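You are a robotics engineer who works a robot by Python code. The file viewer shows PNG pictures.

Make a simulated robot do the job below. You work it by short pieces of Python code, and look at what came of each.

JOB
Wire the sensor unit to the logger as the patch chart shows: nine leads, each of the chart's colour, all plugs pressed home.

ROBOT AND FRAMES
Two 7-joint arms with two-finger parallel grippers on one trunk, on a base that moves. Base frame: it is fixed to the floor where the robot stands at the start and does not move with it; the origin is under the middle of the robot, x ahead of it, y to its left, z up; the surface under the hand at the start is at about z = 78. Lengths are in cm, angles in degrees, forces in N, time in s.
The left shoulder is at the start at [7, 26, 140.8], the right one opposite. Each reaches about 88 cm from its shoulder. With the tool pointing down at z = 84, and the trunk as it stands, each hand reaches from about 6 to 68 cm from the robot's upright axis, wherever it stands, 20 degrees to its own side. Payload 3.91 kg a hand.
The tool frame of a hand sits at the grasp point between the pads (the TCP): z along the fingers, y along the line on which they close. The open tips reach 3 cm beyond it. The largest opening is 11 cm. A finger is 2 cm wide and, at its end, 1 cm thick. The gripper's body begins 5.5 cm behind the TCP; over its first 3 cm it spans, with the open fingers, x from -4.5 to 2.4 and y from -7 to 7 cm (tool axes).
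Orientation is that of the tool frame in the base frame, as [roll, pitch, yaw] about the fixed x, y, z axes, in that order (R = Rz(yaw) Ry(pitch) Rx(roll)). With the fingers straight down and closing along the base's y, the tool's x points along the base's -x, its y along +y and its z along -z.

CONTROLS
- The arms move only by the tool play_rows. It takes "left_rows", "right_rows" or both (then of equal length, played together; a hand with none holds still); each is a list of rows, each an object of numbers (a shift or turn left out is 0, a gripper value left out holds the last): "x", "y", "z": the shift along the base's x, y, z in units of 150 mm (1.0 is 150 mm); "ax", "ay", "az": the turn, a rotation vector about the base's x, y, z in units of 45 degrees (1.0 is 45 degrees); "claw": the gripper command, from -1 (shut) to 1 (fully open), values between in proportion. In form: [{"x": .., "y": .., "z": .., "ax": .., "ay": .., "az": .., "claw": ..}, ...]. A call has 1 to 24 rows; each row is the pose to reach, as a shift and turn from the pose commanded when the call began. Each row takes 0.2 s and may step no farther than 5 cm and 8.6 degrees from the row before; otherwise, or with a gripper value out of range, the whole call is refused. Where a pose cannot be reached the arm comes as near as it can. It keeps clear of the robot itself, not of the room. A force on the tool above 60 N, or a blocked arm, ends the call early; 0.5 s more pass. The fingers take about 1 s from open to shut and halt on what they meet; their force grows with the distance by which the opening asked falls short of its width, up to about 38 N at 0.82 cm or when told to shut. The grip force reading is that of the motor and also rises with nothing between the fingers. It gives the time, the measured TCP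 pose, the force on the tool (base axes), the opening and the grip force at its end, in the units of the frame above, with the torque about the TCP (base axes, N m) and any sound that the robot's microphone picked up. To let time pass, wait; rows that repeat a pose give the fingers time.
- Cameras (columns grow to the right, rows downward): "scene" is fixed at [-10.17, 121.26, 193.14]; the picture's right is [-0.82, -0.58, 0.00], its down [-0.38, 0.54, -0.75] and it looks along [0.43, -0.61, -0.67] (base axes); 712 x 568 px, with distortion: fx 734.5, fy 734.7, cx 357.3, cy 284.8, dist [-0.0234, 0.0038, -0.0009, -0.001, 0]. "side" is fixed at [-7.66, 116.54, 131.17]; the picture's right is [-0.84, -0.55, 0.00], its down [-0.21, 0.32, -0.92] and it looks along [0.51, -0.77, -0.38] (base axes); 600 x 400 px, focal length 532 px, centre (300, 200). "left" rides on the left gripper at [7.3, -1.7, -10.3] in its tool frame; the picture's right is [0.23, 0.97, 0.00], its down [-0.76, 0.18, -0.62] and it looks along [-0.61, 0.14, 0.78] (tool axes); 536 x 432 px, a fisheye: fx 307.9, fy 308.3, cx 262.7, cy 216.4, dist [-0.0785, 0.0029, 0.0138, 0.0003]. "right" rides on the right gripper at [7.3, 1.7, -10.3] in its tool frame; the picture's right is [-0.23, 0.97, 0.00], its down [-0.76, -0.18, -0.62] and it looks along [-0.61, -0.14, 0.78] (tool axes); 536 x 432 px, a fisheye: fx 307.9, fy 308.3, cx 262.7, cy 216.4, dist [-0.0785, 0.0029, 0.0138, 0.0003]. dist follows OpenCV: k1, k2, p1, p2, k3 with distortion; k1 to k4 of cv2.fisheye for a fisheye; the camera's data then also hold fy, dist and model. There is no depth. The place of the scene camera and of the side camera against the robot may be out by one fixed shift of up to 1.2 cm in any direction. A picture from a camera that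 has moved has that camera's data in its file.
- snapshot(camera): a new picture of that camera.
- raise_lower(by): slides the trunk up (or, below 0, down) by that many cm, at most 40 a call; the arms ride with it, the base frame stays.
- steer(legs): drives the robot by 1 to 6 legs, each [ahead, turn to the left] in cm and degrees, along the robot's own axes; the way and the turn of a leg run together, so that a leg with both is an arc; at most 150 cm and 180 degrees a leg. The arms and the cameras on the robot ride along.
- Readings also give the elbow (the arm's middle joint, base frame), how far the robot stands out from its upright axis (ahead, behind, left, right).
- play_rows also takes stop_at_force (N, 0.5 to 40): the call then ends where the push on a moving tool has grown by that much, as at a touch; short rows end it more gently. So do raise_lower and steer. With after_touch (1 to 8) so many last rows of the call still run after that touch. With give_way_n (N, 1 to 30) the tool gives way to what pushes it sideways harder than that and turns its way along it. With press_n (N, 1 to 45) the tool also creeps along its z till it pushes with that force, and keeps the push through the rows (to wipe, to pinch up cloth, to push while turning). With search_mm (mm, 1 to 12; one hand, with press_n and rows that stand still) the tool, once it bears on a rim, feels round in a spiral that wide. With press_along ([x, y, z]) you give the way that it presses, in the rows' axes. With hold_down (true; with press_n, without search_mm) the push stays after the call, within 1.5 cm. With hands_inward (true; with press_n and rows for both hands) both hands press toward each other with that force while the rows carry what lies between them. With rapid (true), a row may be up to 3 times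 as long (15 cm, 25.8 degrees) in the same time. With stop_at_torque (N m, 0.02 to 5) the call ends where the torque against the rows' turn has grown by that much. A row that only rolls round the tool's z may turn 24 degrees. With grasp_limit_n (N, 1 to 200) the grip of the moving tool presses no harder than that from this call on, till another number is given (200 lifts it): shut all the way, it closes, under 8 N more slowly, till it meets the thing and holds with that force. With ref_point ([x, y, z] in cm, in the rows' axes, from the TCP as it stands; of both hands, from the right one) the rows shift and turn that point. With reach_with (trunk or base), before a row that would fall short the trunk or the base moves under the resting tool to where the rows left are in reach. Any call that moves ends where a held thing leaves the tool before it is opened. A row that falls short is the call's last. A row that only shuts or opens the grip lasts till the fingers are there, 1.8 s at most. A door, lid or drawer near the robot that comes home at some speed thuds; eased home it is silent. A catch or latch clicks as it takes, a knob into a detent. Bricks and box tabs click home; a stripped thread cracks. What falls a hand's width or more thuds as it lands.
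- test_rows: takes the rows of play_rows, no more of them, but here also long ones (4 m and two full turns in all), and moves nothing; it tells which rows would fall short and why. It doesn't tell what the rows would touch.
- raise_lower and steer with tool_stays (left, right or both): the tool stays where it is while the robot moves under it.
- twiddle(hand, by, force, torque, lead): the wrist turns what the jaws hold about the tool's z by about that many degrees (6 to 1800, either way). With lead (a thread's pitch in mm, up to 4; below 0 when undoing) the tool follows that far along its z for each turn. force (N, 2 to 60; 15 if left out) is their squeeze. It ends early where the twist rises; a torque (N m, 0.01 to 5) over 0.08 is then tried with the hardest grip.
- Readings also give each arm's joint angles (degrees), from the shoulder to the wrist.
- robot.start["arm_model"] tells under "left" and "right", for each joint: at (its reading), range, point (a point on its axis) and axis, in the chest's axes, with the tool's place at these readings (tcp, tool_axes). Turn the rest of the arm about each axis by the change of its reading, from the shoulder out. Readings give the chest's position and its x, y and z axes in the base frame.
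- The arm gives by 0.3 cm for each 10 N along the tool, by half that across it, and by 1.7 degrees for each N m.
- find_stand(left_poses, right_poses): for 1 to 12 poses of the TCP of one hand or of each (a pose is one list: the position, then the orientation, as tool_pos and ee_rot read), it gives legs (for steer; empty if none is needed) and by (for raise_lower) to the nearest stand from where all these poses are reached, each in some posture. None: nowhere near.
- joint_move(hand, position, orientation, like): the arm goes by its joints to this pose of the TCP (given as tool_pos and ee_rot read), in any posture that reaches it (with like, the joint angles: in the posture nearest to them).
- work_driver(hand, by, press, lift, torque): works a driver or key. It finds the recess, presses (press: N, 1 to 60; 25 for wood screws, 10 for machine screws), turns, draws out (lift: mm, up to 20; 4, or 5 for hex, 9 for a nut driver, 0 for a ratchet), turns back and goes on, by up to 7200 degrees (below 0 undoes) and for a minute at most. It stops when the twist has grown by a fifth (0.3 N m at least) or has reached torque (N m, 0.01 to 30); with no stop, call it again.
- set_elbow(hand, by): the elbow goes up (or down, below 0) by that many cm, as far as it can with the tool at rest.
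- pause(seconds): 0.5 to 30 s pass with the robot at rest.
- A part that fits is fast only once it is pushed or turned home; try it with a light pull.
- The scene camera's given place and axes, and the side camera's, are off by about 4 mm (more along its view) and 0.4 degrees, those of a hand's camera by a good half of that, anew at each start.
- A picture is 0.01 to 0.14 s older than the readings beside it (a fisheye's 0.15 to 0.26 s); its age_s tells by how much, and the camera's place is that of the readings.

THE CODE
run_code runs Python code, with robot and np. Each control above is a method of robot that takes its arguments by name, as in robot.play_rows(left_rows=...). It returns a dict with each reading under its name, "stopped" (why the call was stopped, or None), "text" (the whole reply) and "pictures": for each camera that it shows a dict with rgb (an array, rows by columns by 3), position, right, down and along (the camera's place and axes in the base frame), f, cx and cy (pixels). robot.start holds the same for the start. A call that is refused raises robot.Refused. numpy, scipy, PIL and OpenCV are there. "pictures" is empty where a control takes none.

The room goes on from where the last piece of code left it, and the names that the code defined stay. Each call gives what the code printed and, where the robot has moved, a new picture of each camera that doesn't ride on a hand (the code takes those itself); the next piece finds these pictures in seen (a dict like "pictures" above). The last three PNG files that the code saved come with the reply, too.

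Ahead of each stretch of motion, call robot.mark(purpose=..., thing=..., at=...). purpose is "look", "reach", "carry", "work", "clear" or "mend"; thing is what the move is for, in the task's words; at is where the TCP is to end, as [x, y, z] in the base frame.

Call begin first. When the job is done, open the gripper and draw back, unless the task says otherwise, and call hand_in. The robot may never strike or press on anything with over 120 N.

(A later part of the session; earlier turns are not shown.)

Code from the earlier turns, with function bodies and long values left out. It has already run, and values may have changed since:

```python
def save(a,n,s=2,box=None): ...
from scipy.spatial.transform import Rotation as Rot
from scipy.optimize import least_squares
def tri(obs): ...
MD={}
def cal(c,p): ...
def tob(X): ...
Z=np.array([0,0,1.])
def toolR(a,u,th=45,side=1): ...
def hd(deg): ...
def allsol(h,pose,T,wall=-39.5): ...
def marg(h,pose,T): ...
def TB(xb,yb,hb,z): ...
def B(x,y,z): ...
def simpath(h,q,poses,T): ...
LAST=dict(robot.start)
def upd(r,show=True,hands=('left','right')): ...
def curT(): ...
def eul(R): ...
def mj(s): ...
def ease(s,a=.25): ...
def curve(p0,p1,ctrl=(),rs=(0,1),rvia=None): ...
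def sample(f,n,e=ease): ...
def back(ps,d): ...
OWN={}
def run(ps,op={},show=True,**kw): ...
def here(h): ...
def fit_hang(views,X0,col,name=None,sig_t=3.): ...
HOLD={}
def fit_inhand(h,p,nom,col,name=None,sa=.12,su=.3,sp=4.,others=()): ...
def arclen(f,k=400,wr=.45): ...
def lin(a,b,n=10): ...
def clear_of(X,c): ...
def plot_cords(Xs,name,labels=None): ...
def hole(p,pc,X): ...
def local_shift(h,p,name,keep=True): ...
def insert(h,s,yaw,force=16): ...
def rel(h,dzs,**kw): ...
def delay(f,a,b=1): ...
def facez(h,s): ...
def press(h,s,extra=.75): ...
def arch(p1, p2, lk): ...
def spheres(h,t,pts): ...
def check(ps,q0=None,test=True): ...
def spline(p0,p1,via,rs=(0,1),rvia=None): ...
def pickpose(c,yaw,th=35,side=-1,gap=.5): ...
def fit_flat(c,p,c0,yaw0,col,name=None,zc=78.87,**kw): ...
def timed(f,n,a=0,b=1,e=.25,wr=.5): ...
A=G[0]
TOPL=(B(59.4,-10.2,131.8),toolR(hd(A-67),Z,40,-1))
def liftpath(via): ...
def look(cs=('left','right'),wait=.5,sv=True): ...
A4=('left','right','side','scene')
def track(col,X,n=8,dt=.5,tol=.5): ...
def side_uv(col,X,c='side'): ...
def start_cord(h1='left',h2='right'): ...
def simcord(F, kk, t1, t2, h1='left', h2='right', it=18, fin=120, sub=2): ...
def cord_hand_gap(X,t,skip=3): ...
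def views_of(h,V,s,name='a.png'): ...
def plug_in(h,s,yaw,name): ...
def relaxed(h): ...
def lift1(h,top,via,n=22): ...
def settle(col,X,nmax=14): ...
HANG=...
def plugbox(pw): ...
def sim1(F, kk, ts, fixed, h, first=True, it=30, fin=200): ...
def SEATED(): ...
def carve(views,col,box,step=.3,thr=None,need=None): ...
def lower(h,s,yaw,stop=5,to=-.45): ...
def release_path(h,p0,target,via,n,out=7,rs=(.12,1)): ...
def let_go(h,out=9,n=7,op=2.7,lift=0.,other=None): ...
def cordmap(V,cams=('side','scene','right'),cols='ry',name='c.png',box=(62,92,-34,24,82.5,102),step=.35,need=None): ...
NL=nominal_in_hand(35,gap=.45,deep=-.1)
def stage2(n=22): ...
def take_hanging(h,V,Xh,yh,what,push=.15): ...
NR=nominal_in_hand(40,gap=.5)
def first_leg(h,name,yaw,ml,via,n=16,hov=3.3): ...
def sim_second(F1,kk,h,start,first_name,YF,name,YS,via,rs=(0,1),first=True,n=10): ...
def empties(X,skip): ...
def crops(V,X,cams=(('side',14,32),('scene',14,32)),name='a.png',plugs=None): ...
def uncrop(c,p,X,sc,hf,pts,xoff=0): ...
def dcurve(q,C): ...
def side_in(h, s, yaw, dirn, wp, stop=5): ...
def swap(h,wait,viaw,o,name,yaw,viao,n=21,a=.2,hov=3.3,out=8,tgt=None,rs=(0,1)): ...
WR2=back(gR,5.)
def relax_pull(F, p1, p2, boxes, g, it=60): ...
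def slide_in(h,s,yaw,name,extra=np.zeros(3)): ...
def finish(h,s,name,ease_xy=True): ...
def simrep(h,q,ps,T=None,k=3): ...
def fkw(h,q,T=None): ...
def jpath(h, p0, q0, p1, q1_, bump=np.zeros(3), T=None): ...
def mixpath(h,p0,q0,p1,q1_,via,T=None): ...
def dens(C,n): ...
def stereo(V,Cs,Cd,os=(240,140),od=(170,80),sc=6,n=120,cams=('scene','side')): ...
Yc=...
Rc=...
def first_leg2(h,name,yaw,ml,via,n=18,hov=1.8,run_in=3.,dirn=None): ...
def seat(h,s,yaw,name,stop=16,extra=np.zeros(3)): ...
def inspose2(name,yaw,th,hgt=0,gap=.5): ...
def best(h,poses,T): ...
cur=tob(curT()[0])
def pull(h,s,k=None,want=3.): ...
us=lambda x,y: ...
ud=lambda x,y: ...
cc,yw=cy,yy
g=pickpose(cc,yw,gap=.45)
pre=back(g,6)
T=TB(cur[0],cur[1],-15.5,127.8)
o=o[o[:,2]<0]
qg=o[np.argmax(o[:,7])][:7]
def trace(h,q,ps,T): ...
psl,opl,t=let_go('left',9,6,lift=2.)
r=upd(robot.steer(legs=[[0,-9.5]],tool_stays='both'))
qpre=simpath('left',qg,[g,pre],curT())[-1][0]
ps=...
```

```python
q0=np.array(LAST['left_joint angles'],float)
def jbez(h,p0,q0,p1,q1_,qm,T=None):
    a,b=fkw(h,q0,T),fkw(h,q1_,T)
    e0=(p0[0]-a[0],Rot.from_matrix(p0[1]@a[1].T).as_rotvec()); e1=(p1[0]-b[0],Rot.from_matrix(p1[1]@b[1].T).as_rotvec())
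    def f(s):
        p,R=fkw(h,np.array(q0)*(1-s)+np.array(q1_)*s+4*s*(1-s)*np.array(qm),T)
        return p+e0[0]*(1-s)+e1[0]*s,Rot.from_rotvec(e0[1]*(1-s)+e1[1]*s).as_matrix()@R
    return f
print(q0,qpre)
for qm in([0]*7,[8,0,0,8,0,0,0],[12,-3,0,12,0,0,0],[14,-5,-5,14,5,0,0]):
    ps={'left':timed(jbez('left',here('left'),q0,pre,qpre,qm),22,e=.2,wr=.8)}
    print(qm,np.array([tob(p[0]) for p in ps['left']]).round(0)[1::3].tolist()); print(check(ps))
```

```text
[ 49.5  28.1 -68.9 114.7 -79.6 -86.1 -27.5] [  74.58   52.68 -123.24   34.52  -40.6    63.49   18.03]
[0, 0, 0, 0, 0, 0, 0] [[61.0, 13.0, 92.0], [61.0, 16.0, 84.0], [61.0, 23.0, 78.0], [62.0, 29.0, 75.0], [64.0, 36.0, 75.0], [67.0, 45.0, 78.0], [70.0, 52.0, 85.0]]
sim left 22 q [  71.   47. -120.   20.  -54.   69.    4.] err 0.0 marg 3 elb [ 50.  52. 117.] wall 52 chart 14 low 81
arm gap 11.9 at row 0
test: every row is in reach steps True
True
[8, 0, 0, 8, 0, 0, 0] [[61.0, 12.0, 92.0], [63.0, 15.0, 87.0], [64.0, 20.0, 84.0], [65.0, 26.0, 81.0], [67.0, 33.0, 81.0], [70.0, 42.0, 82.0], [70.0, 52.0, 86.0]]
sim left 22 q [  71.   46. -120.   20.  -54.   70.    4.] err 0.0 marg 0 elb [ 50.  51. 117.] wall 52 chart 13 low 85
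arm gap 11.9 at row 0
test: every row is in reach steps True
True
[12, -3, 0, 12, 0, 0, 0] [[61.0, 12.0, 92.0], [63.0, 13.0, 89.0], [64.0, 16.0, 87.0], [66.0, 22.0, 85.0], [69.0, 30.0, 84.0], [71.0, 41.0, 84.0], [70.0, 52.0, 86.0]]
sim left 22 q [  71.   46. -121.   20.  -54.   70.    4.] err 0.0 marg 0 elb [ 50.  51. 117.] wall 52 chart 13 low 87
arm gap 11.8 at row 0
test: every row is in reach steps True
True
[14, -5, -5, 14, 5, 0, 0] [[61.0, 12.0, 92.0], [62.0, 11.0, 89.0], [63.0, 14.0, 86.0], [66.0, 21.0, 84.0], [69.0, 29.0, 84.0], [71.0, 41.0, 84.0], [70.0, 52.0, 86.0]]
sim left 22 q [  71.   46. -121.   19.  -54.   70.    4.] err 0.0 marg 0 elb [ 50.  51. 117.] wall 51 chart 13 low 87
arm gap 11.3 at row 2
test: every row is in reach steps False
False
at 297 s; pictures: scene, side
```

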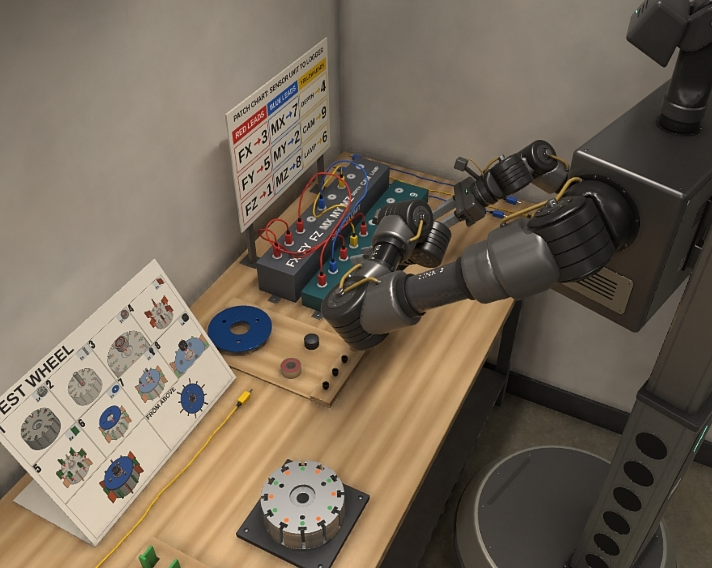

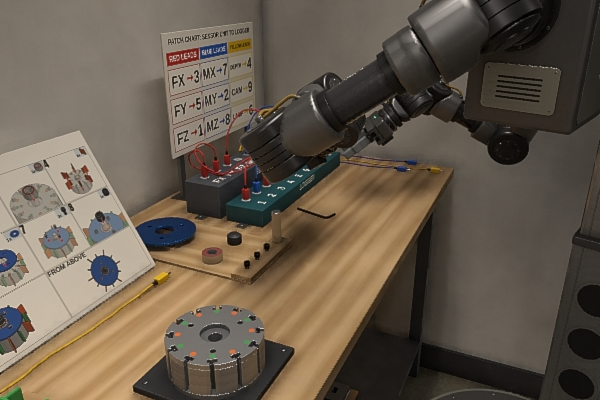

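```python
def wristpath(h,p0,q0,p1,q1_,via,qm=np.zeros(7),T=None,N=25):
    T=T or curT(); fs=spline(p0,p1,via); a,b=fkw(h,q0,T),fkw(h,q1_,T)
    e0=(p0[0]-a[0],Rot.from_matrix(p0[1]@a[1].T).as_rotvec()); e1=(p1[0]-b[0],Rot.from_matrix(p1[1]@b[1].T).as_rotvec()); Rs=[]; Q=[]
    for s_ in np.linspace(0,1,N):
        qb=np.array(q0)*(1-s_)+np.array(q1_)*s_+4*s_*(1-s_)*np.array(qm); tgt=fs(s_)[0]-e0[0]*(1-s_)-e1[0]*s_
        x=least_squares(lambda d:np.r_[fkw(h,qb+np.r_[d,0,0,0],T)[0]-tgt,d*.02],np.zeros(4)).x; q=qb+np.r_[x,0,0,0]; Q.append(q)
        Rs.append(Rot.from_rotvec(e0[1]*(1-s_)+e1[1]*s_).as_matrix()@fkw(h,q,T)[1])
    from scipy.spatial.transform import RotationSpline
    rs=RotationSpline(np.linspace(0,1,N),Rot.from_matrix(Rs)); wristpath.Q=np.array(Q)
    return lambda s:(fs(s)[0],rs(float(np.clip(s,0,1))).as_matrix())
for qm in([0]*7,[0,0,0,0,10,-10,0]):
    ps={'left':timed(wristpath('left',here('left'),q0,pre,qpre,[B(61.5,24,97),B(66,43,95)],qm),22,e=.2,wr=.8)}
    print(wristpath.Q.round(0)[::4]); print(np.array([np.r_[tob(p[0]),eul(p[1])] for p in ps['left']]).round(0)[1::3]); simrep('left',q0,ps['left']); print(check(ps))
```

```text
[[  50.   28.  -69.  115.  -80.  -86.  -28.]
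 [  60.   45.  -74.  125.  -73.  -61.  -20.]
 [  71.   58.  -80.  124.  -67.  -36.  -12.]
 [  78.   68.  -87.  113.  -60.  -11.   -5.]
 [  82.   72.  -97.   93.  -54.   14.    3.]
 [  83.   67. -110.   68.  -47.   39.   10.]
 [  75.   53. -123.   35.  -41.   63.   18.]]
[[ 61.  13.  93. 178. -54.  -3.]
 [ 61.  21.  96. 164. -39.   9.]
 [ 62.  29.  98. 158. -21.  25.]
 [ 64.  35.  97. 156.  -3.  41.]
 [ 65.  41.  96. 157.  14.  57.]
 [ 67.  47.  92. 164.  30.  75.]
 [ 70.  53.  87. 178.  36.  94.]]
[[  50.   28.  -69.  115.  -80.  -86.  -27.    0.   48.   41.  106.]
 [  51.   40.  -62.  124.  -81.  -66.  -23.    0.   48.   49.  109.]
 [  54.   54.  -54.  124.  -81.  -39.  -14.    0.   46.   56.  115.]
 [  52.   63.  -49.  114.  -78.  -19.   -9.    0.   43.   61.  117.]
 [  49.   67.  -46.   99.  -75.   -3.   -6.    0.   41.   63.  118.]
 [  49.   66.  -46.   76.  -76.   11.   -6.    0.   41.   62.  118.]
 [  70.   51.  -93.   24.  -78.   47.  -19.    0.   49.   53.  118.]
 [  71.   46. -121.   20.  -54.   70.    4.    0.   50.   51.  117.]]
sim left 22 q [  71.   46. -121.   20.  -54.   70.    4.] err 0.0 marg 0 elb [ 50.  51. 117.] wall 52 chart 14 low 88
arm gap 12.0 at row 0
test: every row is in reach steps True
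True
[[  50.   28.  -69.  115.  -80.  -86.  -28.]
 [  59.   45.  -75.  126.  -68.  -67.  -20.]
 [  68.   61.  -81.  127.  -58.  -45.  -12.]
 [  75.   72.  -88.  118.  -50.  -21.   -5.]
 [  80.   76.  -97.  101.  -45.    5.    3.]
 [  82.   70. -110.   74.  -42.   33.   10.]
 [  75.   53. -123.   35.  -41.   63.   18.]]
[[ 61.  13.  93. 177. -54.  -2.]
 [ 61.  21.  96. 159. -43.  17.]
 [ 62.  29.  98. 151. -25.  33.]
 [ 64.  36.  97. 149.  -7.  47.]
 [ 66.  42.  95. 151.  12.  60.]
 [ 68.  48.  91. 161.  30.  75.]
 [ 70.  53.  87. 178.  35.  94.]]
[[  50.   28.  -69.  115.  -80.  -86.  -27.    0.   48.   41.  106.]
 [  53.   41.  -68.  125.  -72.  -71.  -23.    0.   48.   49.  110.]
 [  53.   58.  -59.  127.  -69.  -46.  -14.    0.   45.   58.  115.]
 [  51.   69.  -55.  119.  -63.  -25.   -8.    0.   40.   63.  119.]
 [  48.   74.  -53.  104.  -59.   -5.   -3.    0.   38.   65.  120.]
 [  48.   71.  -53.   80.  -64.   15.   -3.    0.   39.   64.  119.]
 [  70.   50.  -96.   24.  -75.   49.  -18.    0.   49.   53.  118.]
 [  71.   46. -120.   20.  -54.   69.    4.    0.   50.   52.  117.]]
sim left 22 q [  71.   46. -120.   20.  -54.   69.    4.] err 0.0 marg 4 elb [ 50.  52. 117.] wall 52 chart 14 low 88
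arm gap 11.9 at row 0
test: every row is in reach steps True
True
at 297 s; pictures: scene, side
```

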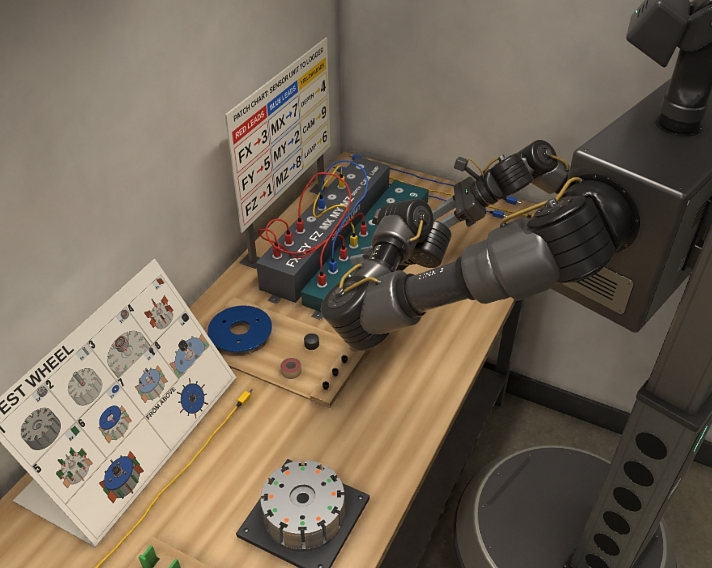

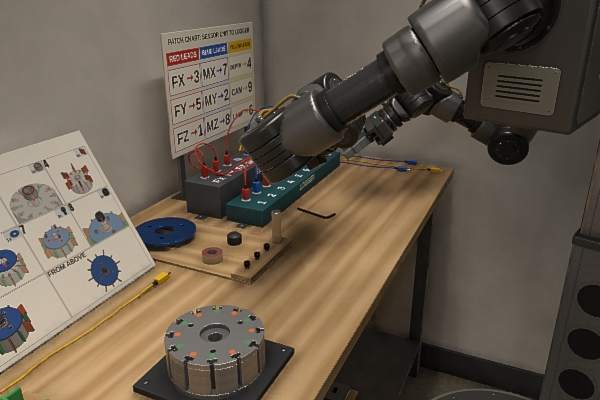

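```python
r=run(ps,{'left':3.2})
V=look(A4); cc,yw=fit_flat('left',V['left'],cc,yw,'y','a.png',zc=78.8,openr=.06)
```

```text
t 302.4 stopped None chest [  4.24  10.62 127.53]
  left posB [70.37 53.4  86.3 ] rot [-180.0, 35.3, 96.8] F [0.0, -0.9, -0.9] open 3.19 gf 0.1 q [  71.   47. -120.   21.  -54.   69.    4.] elbB [ 50.  52. 117.]
  extra {"left joints allow a turn about the tool's z of": [220.0, -170.0]}
flat [70.16 48.35 78.8 ] yawB -93.1 res 0.52
at 303 s; pictures: scene, side, l.png, r.png, a.png
```

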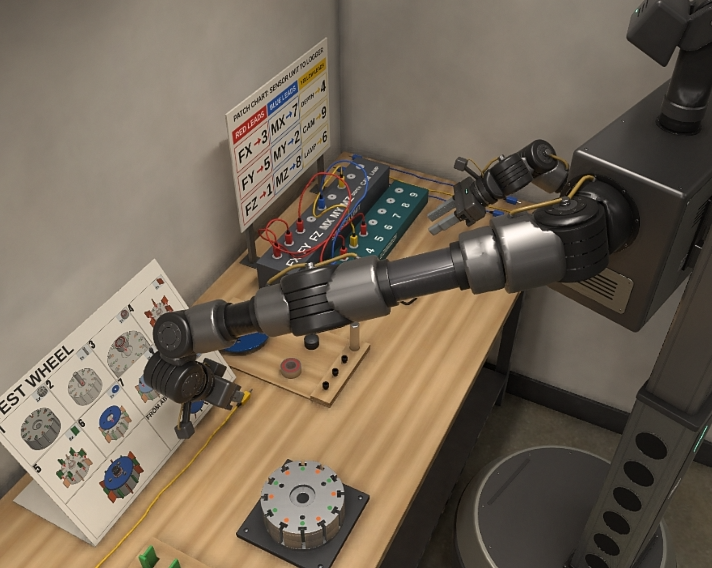

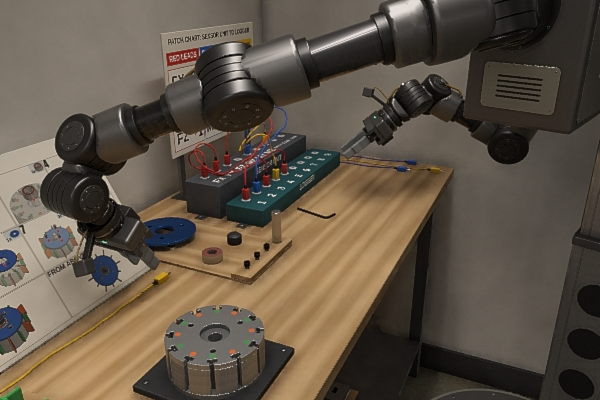

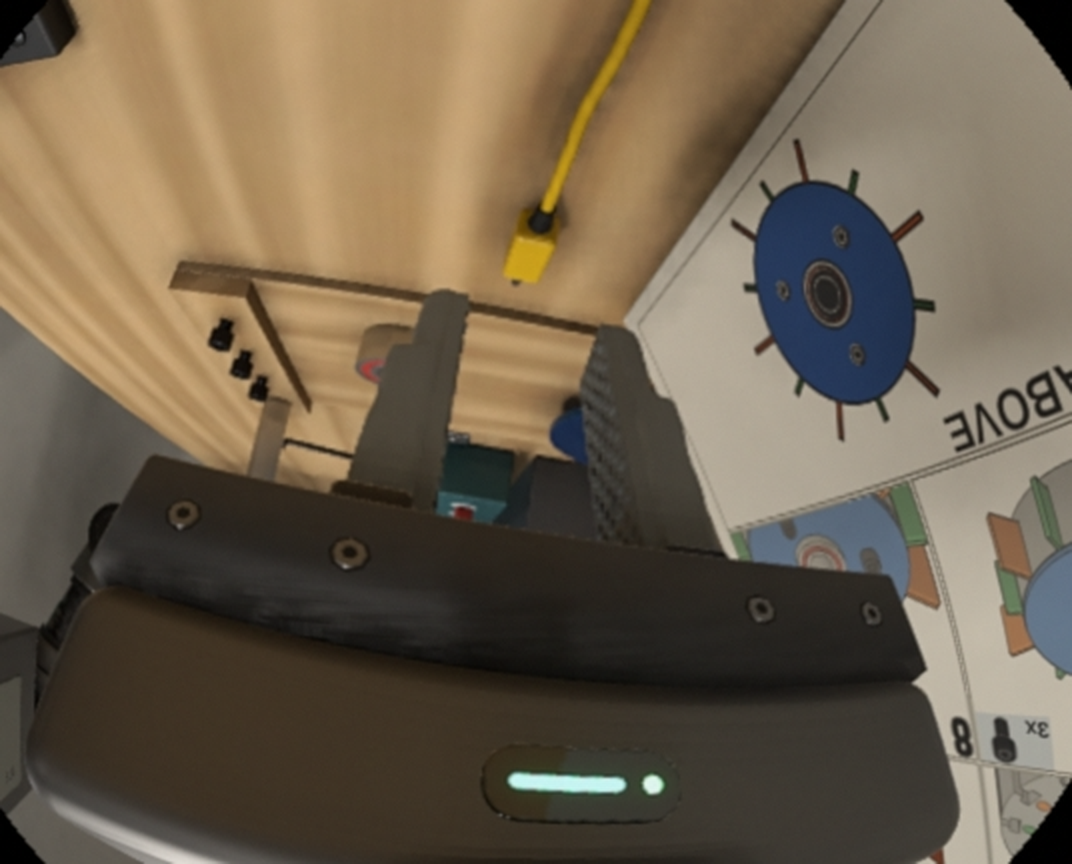

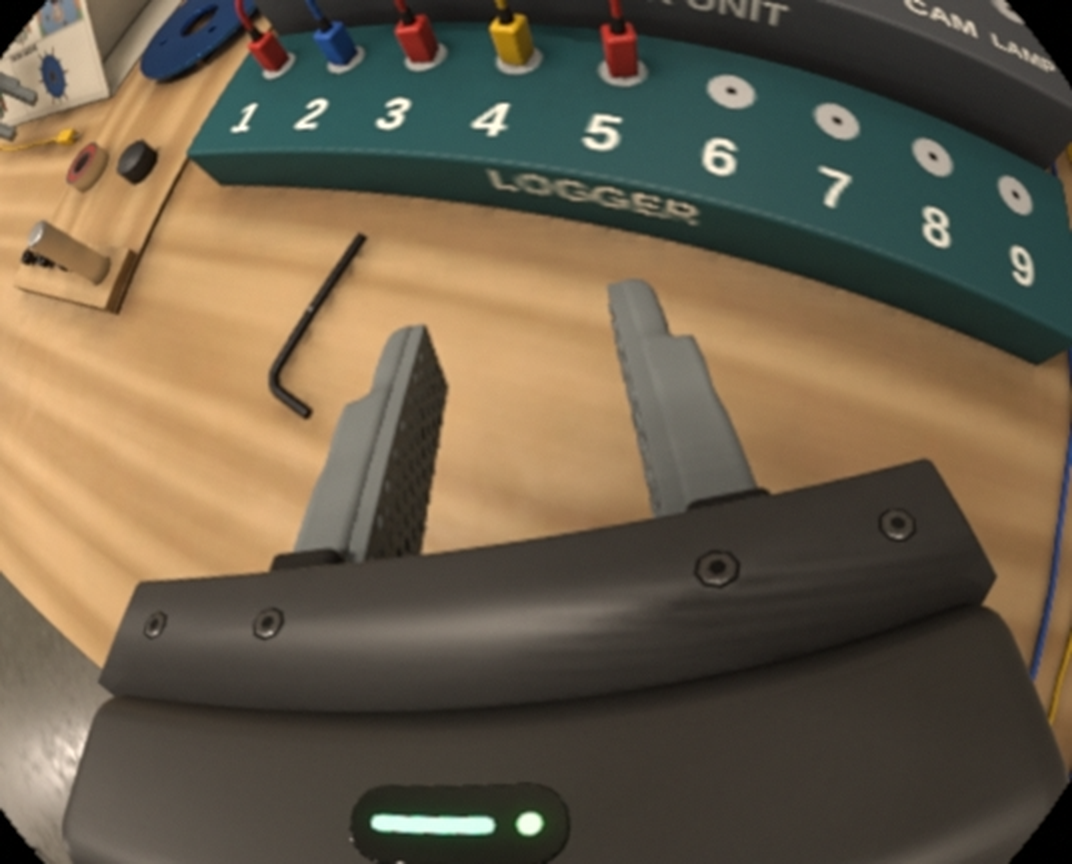

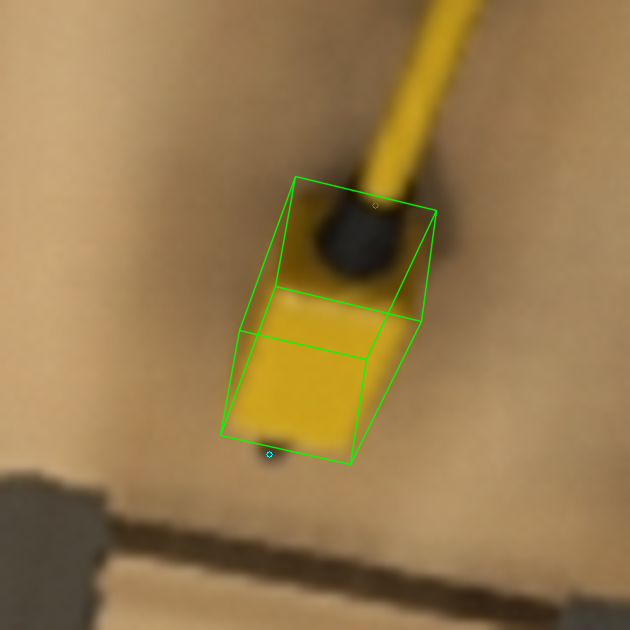

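```python
g=pickpose(cc,A-91.5,gap=.45)
ps=sample(curve(here('left'),g,[back(g,3)[0]],rs=(0,.7)),6)
if check({'left':ps}):
    robot.mark(purpose='reach',thing='yellow lead (LAMP to 6), first plug',at=g[0].tolist())
    r=run({'left':ps+[g,g]},{'left':[None]*7+[0]},stop_at_force=10); HOLD['left']=NL
    print(tob(here('left')[0]-g[0]))
    topy=(B(66,45,137),toolR(hd(A-72),Z,75,-1))
    ps=lift1('left',topy,[B(69.3,50.5,95),B(67.5,49,116)],24); print(check(ps))
```

```text
sim left 6 q [  64.   42. -115.   17.  -49.   66.    8.] err 0.0 marg 15 elb [ 50.  49. 113.] wall 82 chart 14 low 83
arm gap 46.2 at row 5
test: every row is in reach steps True
t 306.7 stopped None chest [  4.2   10.62 127.53]
  left posB [70.  49.9 81.2] rot [-179.8, 35.1, 96.8] F [0.4, 0.1, 1.0] open 1.25 gf 38.2 q [  64.   43. -114.   18.  -50.   65.    8.] elbB [ 50.  49. 113.]
  extra {'left_mean force': [-0.05, -0.11, 0.31], 'right_mean force': [0.03, 0.05, 0.11], "left joints allow a turn about the tool's z of": [230.0, -160.0]}
[-0.2  -0.04 -0.01]
sim left 24 q [ 85.  77. -36.  80. -79.  44.  62.] err 0.0 marg 0 elb [ 38.  66. 129.] wall 82 chart 14 low 83
arm gap 46.3 at row 0
test: every row is in reach steps True
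True
at 307 s; pictures: scene, side
```

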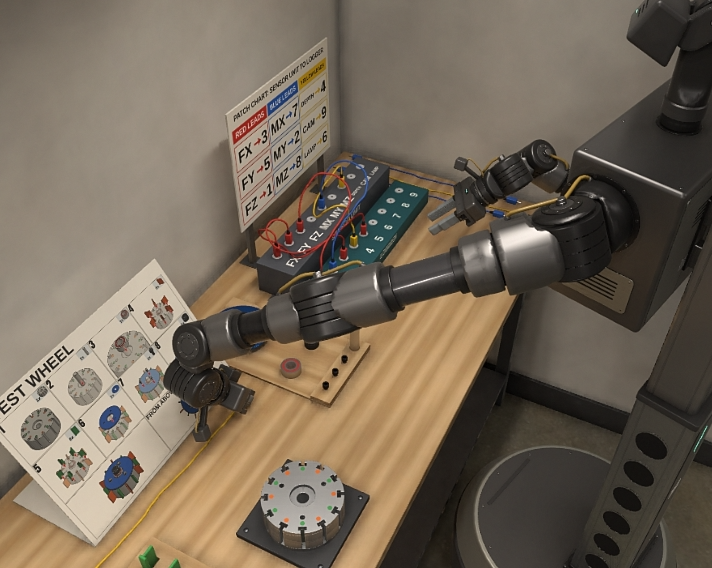

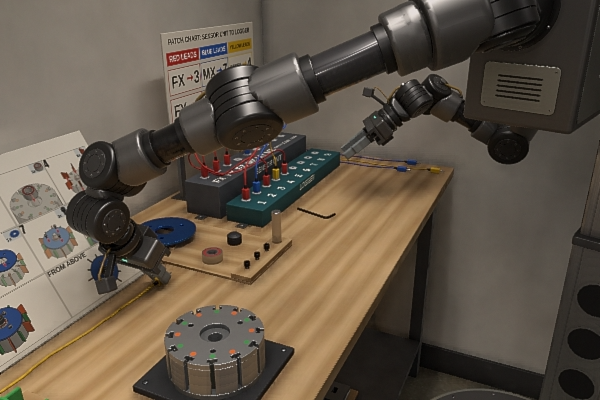

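```python
from scipy.interpolate import PchipInterpolator
def lift2(h,top,via,z_slow=(117,128.5),n=24,rs=(0,1),f=None):
    f=f or spline(here(h),top,via,rs=rs); S=np.linspace(0,1,200); zz=np.array([f(s_)[0][2] for s_ in S]); z0,z1=zz[0],zz[-1]
    k1=n*.46; k2=n*(.80 if z1-z_slow[1]>5 else .86)
    zt=PchipInterpolator([-1,0,1.6,k1,k2,n,n+1],[z0,z0,z0+2.6,z_slow[0],z_slow[1],z1,z1])
    return {h:[f(float(np.interp(zt(k),zz,S))) for k in range(1,n+1)]}
topy=(B(66.5,47,137),toolR(hd(A-72),Z,75,-1))
ps=lift2('left',topy,[B(69.4,51,95),B(68,51,116)]); print(np.array([tob(p[0]) for p in ps['left']]).round(1)[:,2])
if check(ps):
    robot.mark(purpose='carry',thing='yellow lead (LAMP to 6)',at=TOPL[0].tolist())
    r=run(ps)
```

```text
[ 82.5  84.7  87.5  91.   94.9  99.1 103.4 107.5 111.2 114.4 116.9 118.8 120.4 121.8 123.  124.2 125.4 126.7 128.2 130.  132.3 134.6 136.3 137. ]
sim left 24 q [100.  79. -56.  75. -78.  49.  58.] err 0.0 marg 0 elb [ 37.  66. 131.] wall 82 chart 14 low 84
arm gap 46.8 at row 0
test: every row is in reach steps True
t 312.6 stopped None chest [  4.36  10.75 127.27]
  left posB [ 66.79  47.18 137.03] rot [-179.2, 74.8, 117.1] F [-0.6, 0.7, -1.1] open 1.25 gf 38.1 q [118.  80. -80.  77. -68.  53.  62.] elbB [ 35.  67. 132.]
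  extra {"left joints allow a turn about the tool's z of": [240.0, -110.0]}
at 313 s; pictures: scene, side
```

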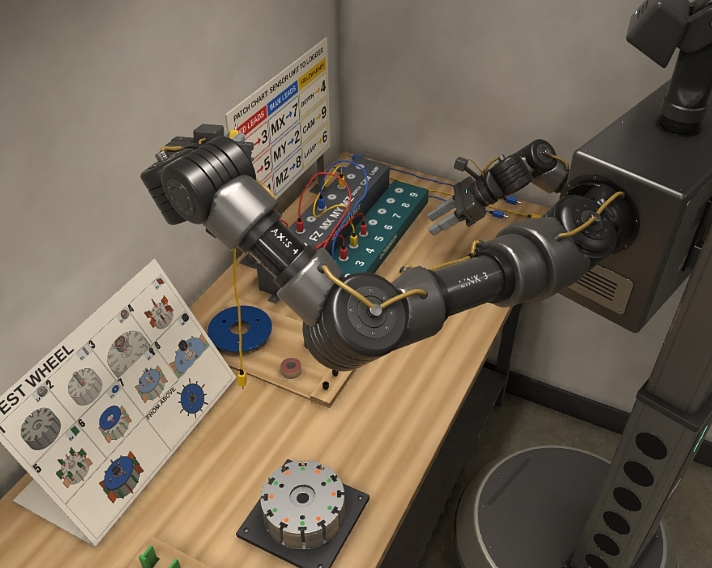

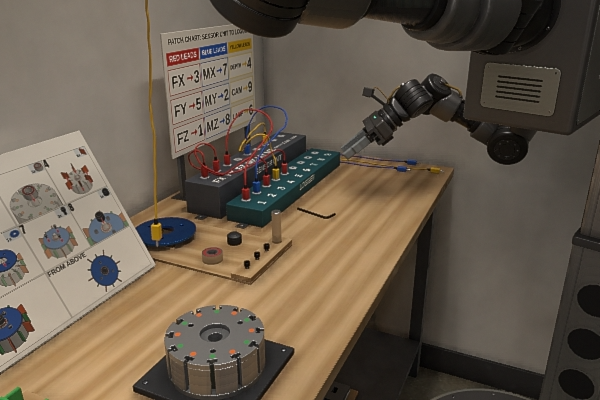

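```python
X,e=tri([(cal('scene',seen['scene']),242,381),(cal('side',seen['side']),157,233)]); print(tob(X),e)
f=arclen(curve(here('left'),TOPL,[B(64,20,138),B(61,0,137)]),200,0.); n=24
ps={'left':[f(.6*mj(k/n)+.4*ease(k/n,.4)) for k in range(1,n+1)]}
print(np.array([tob(p[0]) for p in ps['left']]).round(1)[1::3])
if tob(X)[2]>90.3 and check(ps):
    r=run(ps)
    settle('y',HANG)
    V=look(A4,wait=0)
    Xh,yh,tl=fit_hang([('right',V['right']),('side',V['side']),('scene',V['scene'])],HANG,'y','a.png')
```

```text
[65.52 53.44 91.5 ] [0.1, 0.1]
[[ 66.8  46.9 137. ]
 [ 66.4  43.4 137.2]
 [ 65.4  34.6 137.3]
 [ 64.   22.4 137.3]
 [ 62.3   9.6 136.5]
 [ 60.7  -1.6 134.7]
 [ 59.7  -8.3 132.7]
 [ 59.4 -10.2 131.8]]
sim left 24 q [119.  10. -86.  85. -66.   8. 124.] err 0.0 marg 15 elb [ 51.  28. 146.] wall 33 chart 20 low 124
arm gap 24.0 at row 23
test: every row is in reach steps True
t 320.8 stopped None chest [  4.35  10.71 127.55]
  left posB [ 59.38 -10.13 131.66] rot [179.7, 40.0, 121.2] F [0.1, -0.2, -0.9] open 1.25 gf 38.1 q [118.  10. -84.  85. -66.   7. 123.] elbB [ 51.  28. 146.]
  extra {"left joints allow a turn about the tool's z of": [320.0, -50.0]}
321.5 [-13.2   2.9] 323.0 [-7.3  2.7] 324.2 [-4.   2.4] 325.4 [-2.7  1.3] 326.8 [-1.6  0.9] 327.5 [-1.1  0.7] 328.0 [-1.   0.8] 
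hang [57.48 -4.58 86.88] yawB 24.3 tilt [0.02 1.8 ] off [ 0.   -0.    0.1   0.04  0.    0.24] cost 13.2
at 328 s; pictures: scene, side, l.png, r.png, a.png
```

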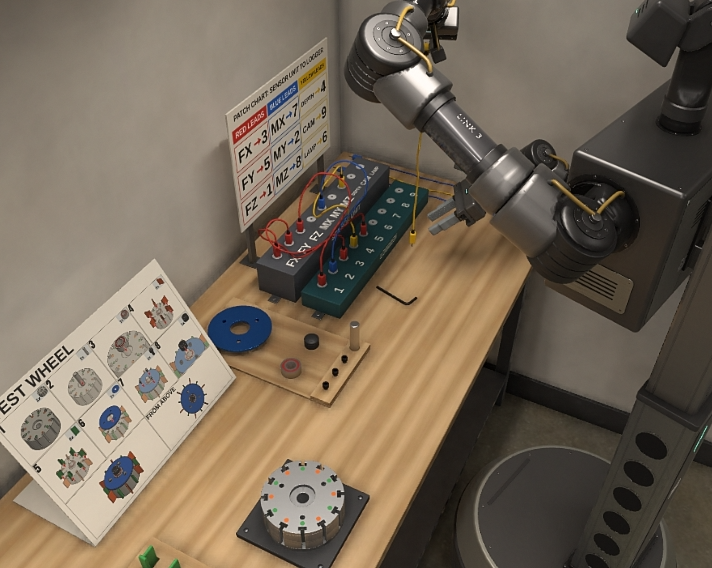

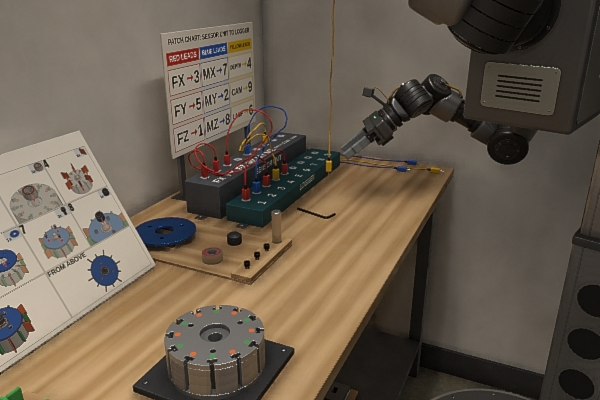

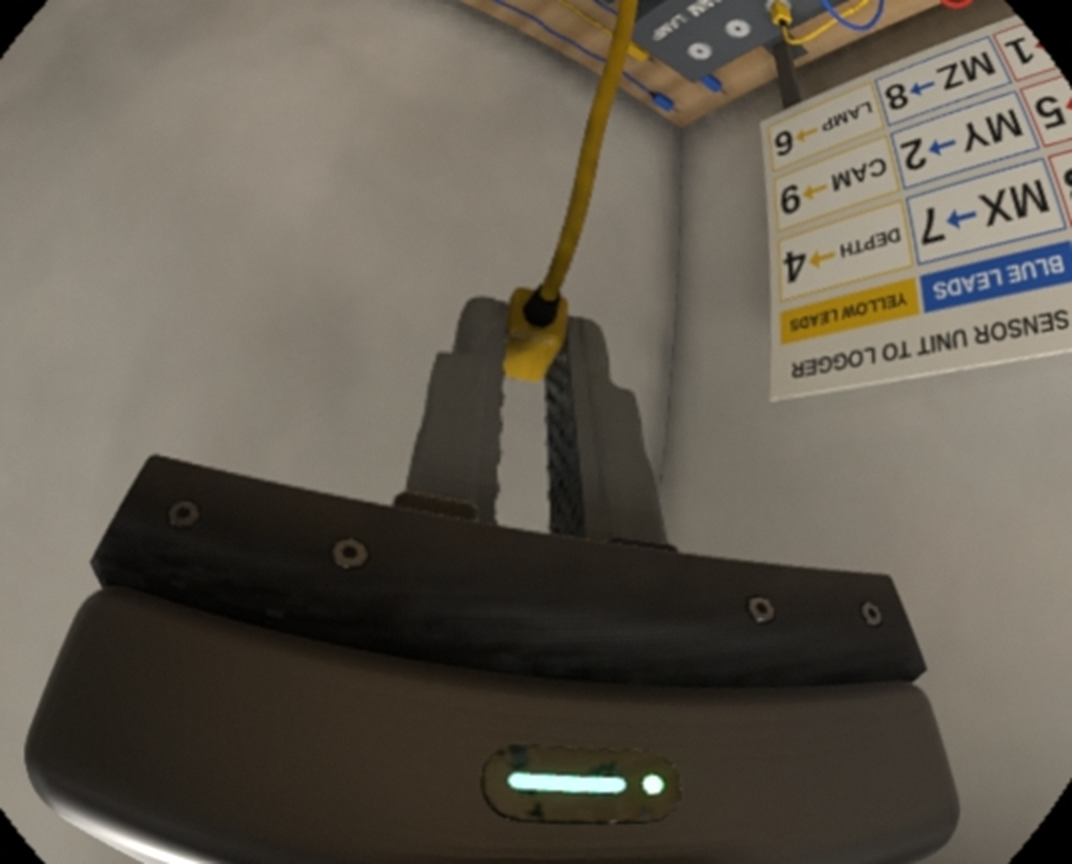

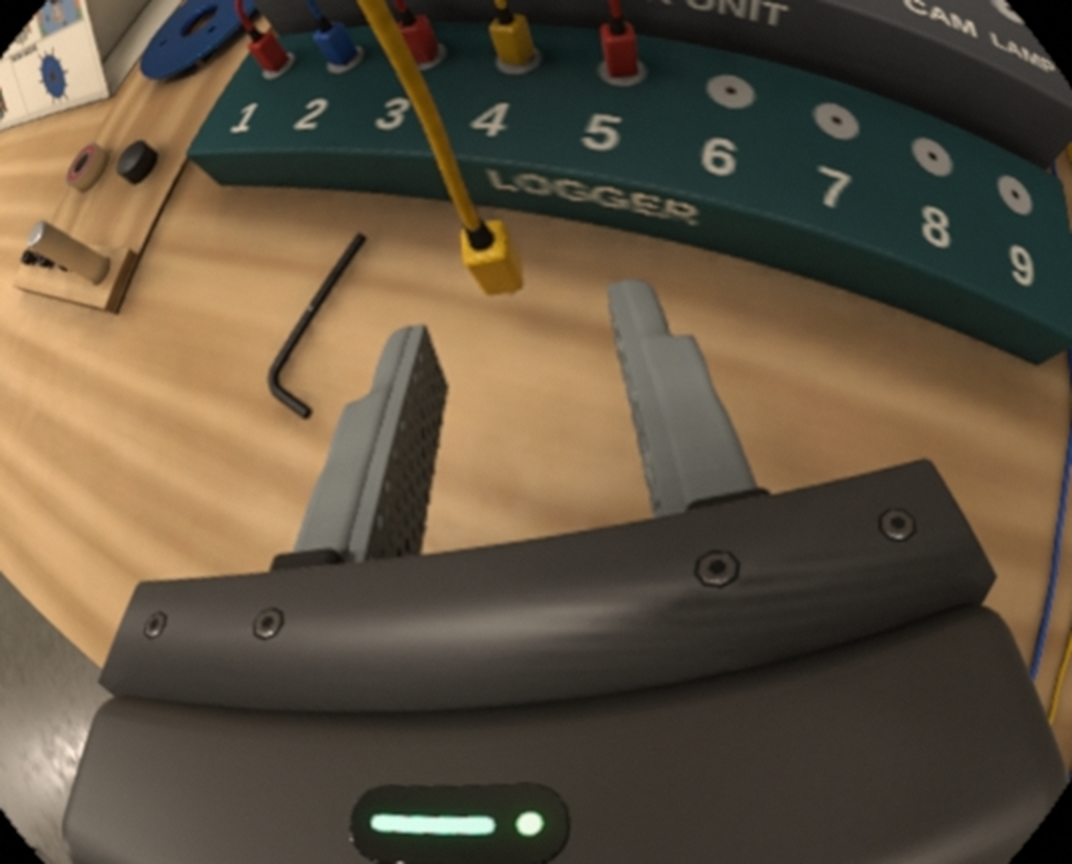

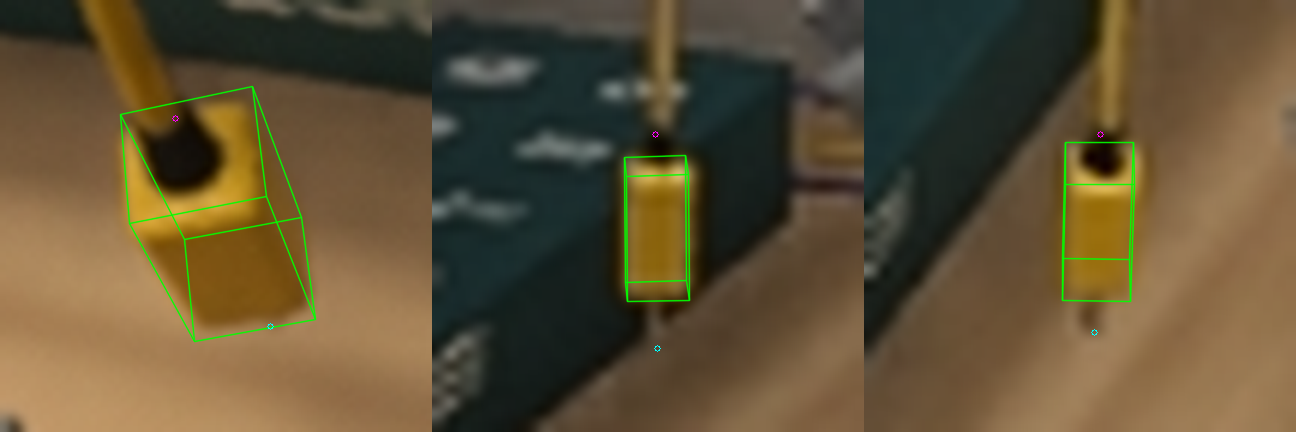

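```python
V=look(A4,wait=1.5)
Xh,yh,tl=fit_hang([('right',V['right']),('side',V['side']),('scene',V['scene'])],Xh,'y','a.png')
r=take_hanging('right',V,Xh,A+24.,'yellow lead (LAMP to 6), second plug',push=.1)
V=look(A4,wait=0)
HOLD['right']=fit_inhand('right',V['right'],NR,'y','a.png',sp=1.)
save(V['scene']['rgb'],'sc.png',6,(240,140,440,320)); save(V['side']['rgb'],'sd.png',6,(170,80,360,240))
```

```text
hang [57.47 -4.58 86.89] yawB 23.4 tilt [-0.07  1.59] off [ 0.   -0.    0.08  0.04  0.01  0.2 ] cost 12.5
t 331.8 stopped None chest [  4.35  10.72 127.55]
  right posB [55.59 -5.35 88.53] rot [179.6, -50.0, 32.6] F [-0.8, -0.3, -0.2] open 1.27 gf 38.1 q [  18.    8.  -30.  104.  -39.  -58. -142.] elbB [ 17. -24.  93.]
  extra {'left_mean force': [0.16, -0.04, -0.38], 'right_mean force': [-0.1, -0.09, -0.2], "right joints allow a turn about the tool's z of": [60.0, -110.0]}
inhand right da,du,pitch [ 0.05 -0.13  1.42] res px [ 1.9 -0.2  0.  -0.   0.   0.1 -0.2  0.6] [-1, -1, -1, 1, 1, 1, 1, 1]
at 332 s; pictures: scene, side, a.png, sc.png, sd.png
```

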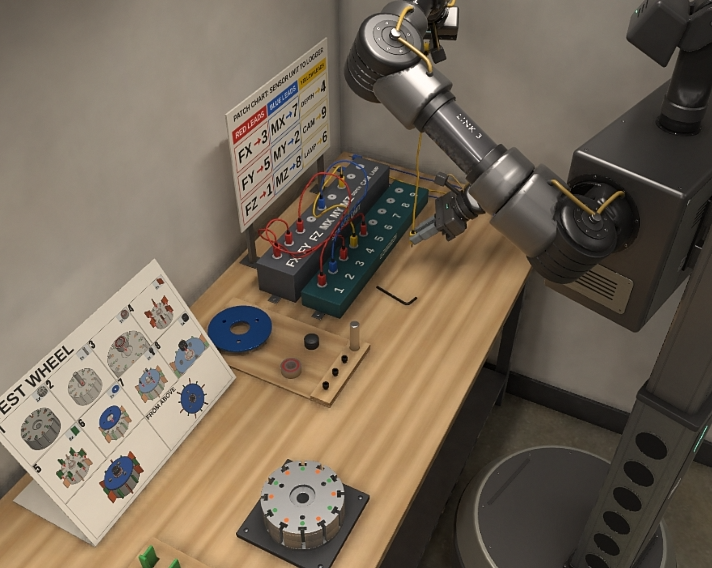

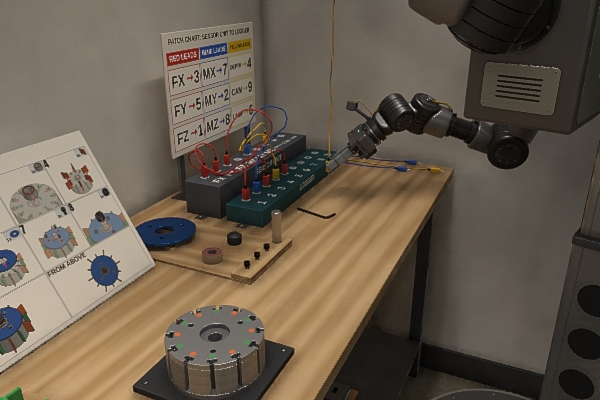

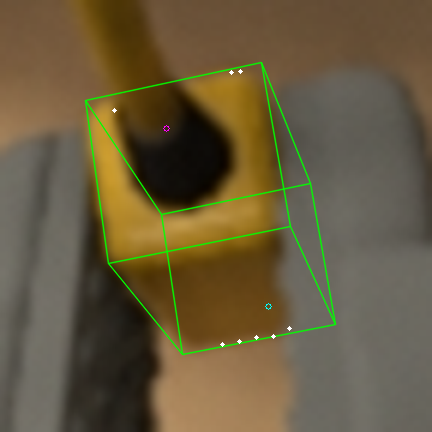

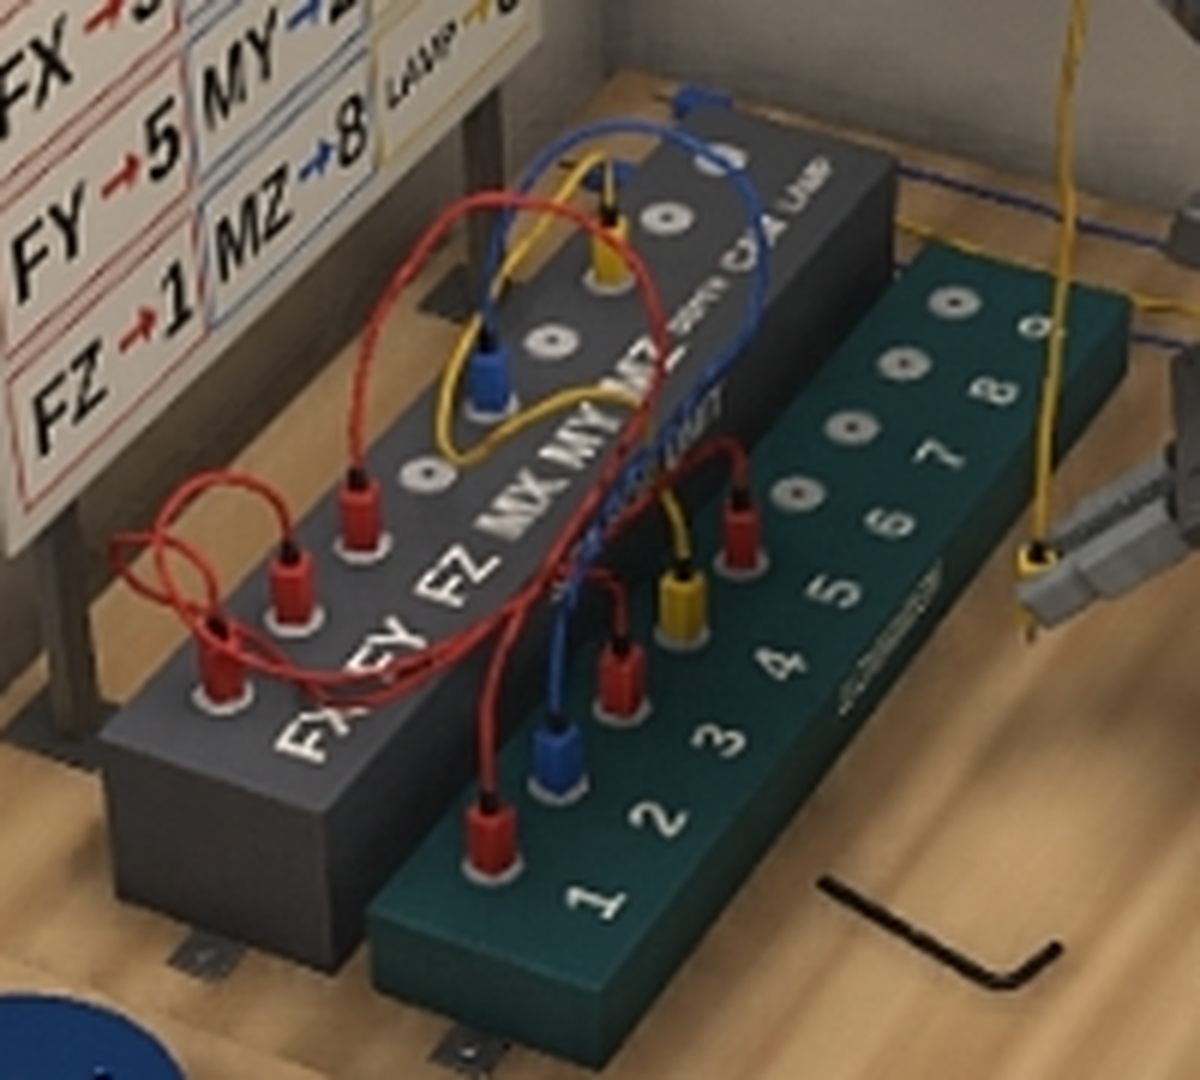

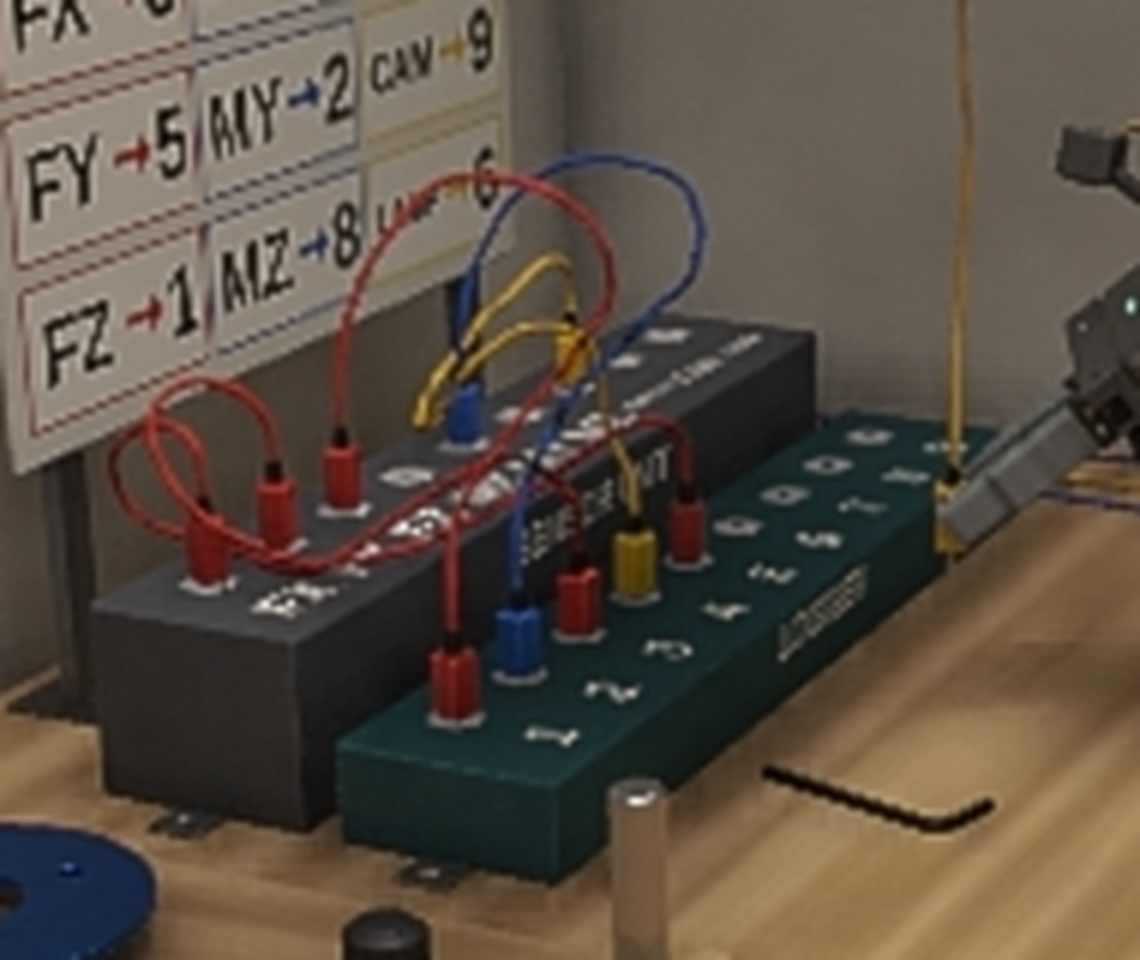

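```python
Bc=stereo(V,[(557,715),(558,640),(575,570),(625,490),(690,405),(750,325),(765,250),(735,170),(670,130),(600,125),(535,160),(500,230),(488,325)],[(517,590),(520,520),(535,460),(570,400),(630,335),(690,270),(702,220),(675,178),(620,158),(555,165),(505,205),(475,270),(465,370)])
print(tob(Bc).round(1).tolist())
HOLD['left']=NL
ml=(B(68,-17,122),toolR(hd(A-72),Z,40,-1))
F0,kk=start_cord(); res_={}; Xs=[Rc,Yc,Bc]; lab=['r','y','b']
for YR in(-8,6):
    ps=first_leg('right','S9',YR,ml,[B(61,-17,93),B(72,-25.5,95.5)],n=18,hov=2.8)
    print(YR,check(ps)); F1,X1=simcord(F0,kk,ps['left'][1::2],ps['right'][1::2]); res_[YR]=F1
    for YS in(-40,-25,-10):
        X,Xe=sim_second(F1,kk,'left',ml,'S9',YR,'L6',YS,[B(63,-11,108),B(63,-8,96)])
        print(YR,YS,empties(Xe,('S9','L6'))); Xs.append(Xe); lab.append((YR,YS))
plot_cords(Xs,'c.png',lab)
```

```text
[[70.6, 10.3, 86.6], [71.1, 9.2, 87.8], [71.5, 8.1, 88.9], [71.4, 7.4, 90.4], [71.1, 6.7, 91.8], [70.5, 5.9, 93.1], [70.1, 4.6, 94.0], [69.8, 3.1, 94.7], [69.6, 1.6, 95.1], [69.2, 0.2, 95.8], [68.7, -1.2, 96.7], [68.7, -2.6, 97.5], [69.0, -3.9, 98.3], [69.8, -5.4, 98.5], [70.7, -6.7, 98.8], [71.9, -7.8, 99.2], [73.3, -8.5, 99.6], [74.9, -8.8, 99.9], [76.5, -8.8, 99.9], [78.1, -8.7, 99.6], [79.5, -8.5, 98.9], [80.8, -8.3, 97.8], [81.8, -8.2, 96.5], [82.4, -8.0, 95.0], [82.8, -7.7, 93.5], [83.1, -7.6, 91.9], [82.9, -7.0, 90.4]]
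sim left 18 q [108.  -1. -95.  56. -54.  13. 102.] err 0.0 marg 17 elb [ 52.  20. 139.] wall 26 chart 18 low 123
sim right 18 q [  55.    3.  -30.   40.  -15.  -41. -145.] err 0.0 marg 26 elb [ 35. -25. 108.] wall 10 chart 9 low 86
arm gap 9.8 at row 17
test: every row is in reach steps True
-8 True
-8 -40 {'L9': (np.float64(0.7), np.float64(17.4))}
-8 -25 {'L7': (np.float64(2.4), np.float64(10.9)), 'L9': (np.float64(1.3), np.float64(16.7))}
-8 -10 {'L7': (np.float64(2.1), np.float64(10.7)), 'L9': (np.float64(1.7), np.float64(15.6))}
sim left 18 q [108.  -1. -95.  56. -54.  13. 102.] err 0.0 marg 17 elb [ 52.  20. 139.] wall 26 chart 18 low 123
sim right 18 q [  59.    4.  -24.   32.  -28.  -32. -154.] err 0.0 marg 18 elb [ 36. -27. 110.] wall 8 chart 9 low 86
arm gap 11.7 at row 17
test: every row is in reach steps True
6 True
6 -40 {'L7': (np.float64(2.4), np.float64(10.9)), 'L9': (np.float64(1.2), np.float64(16.8))}
6 -25 {'L7': (np.float64(2.2), np.float64(10.7)), 'L9': (np.float64(1.6), np.float64(15.6))}
6 -10 {'L7': (np.float64(1.9), np.float64(10.4)), 'L9': (np.float64(2.0), np.float64(14.8))}
at 332 s; pictures: scene, side, c.png
```

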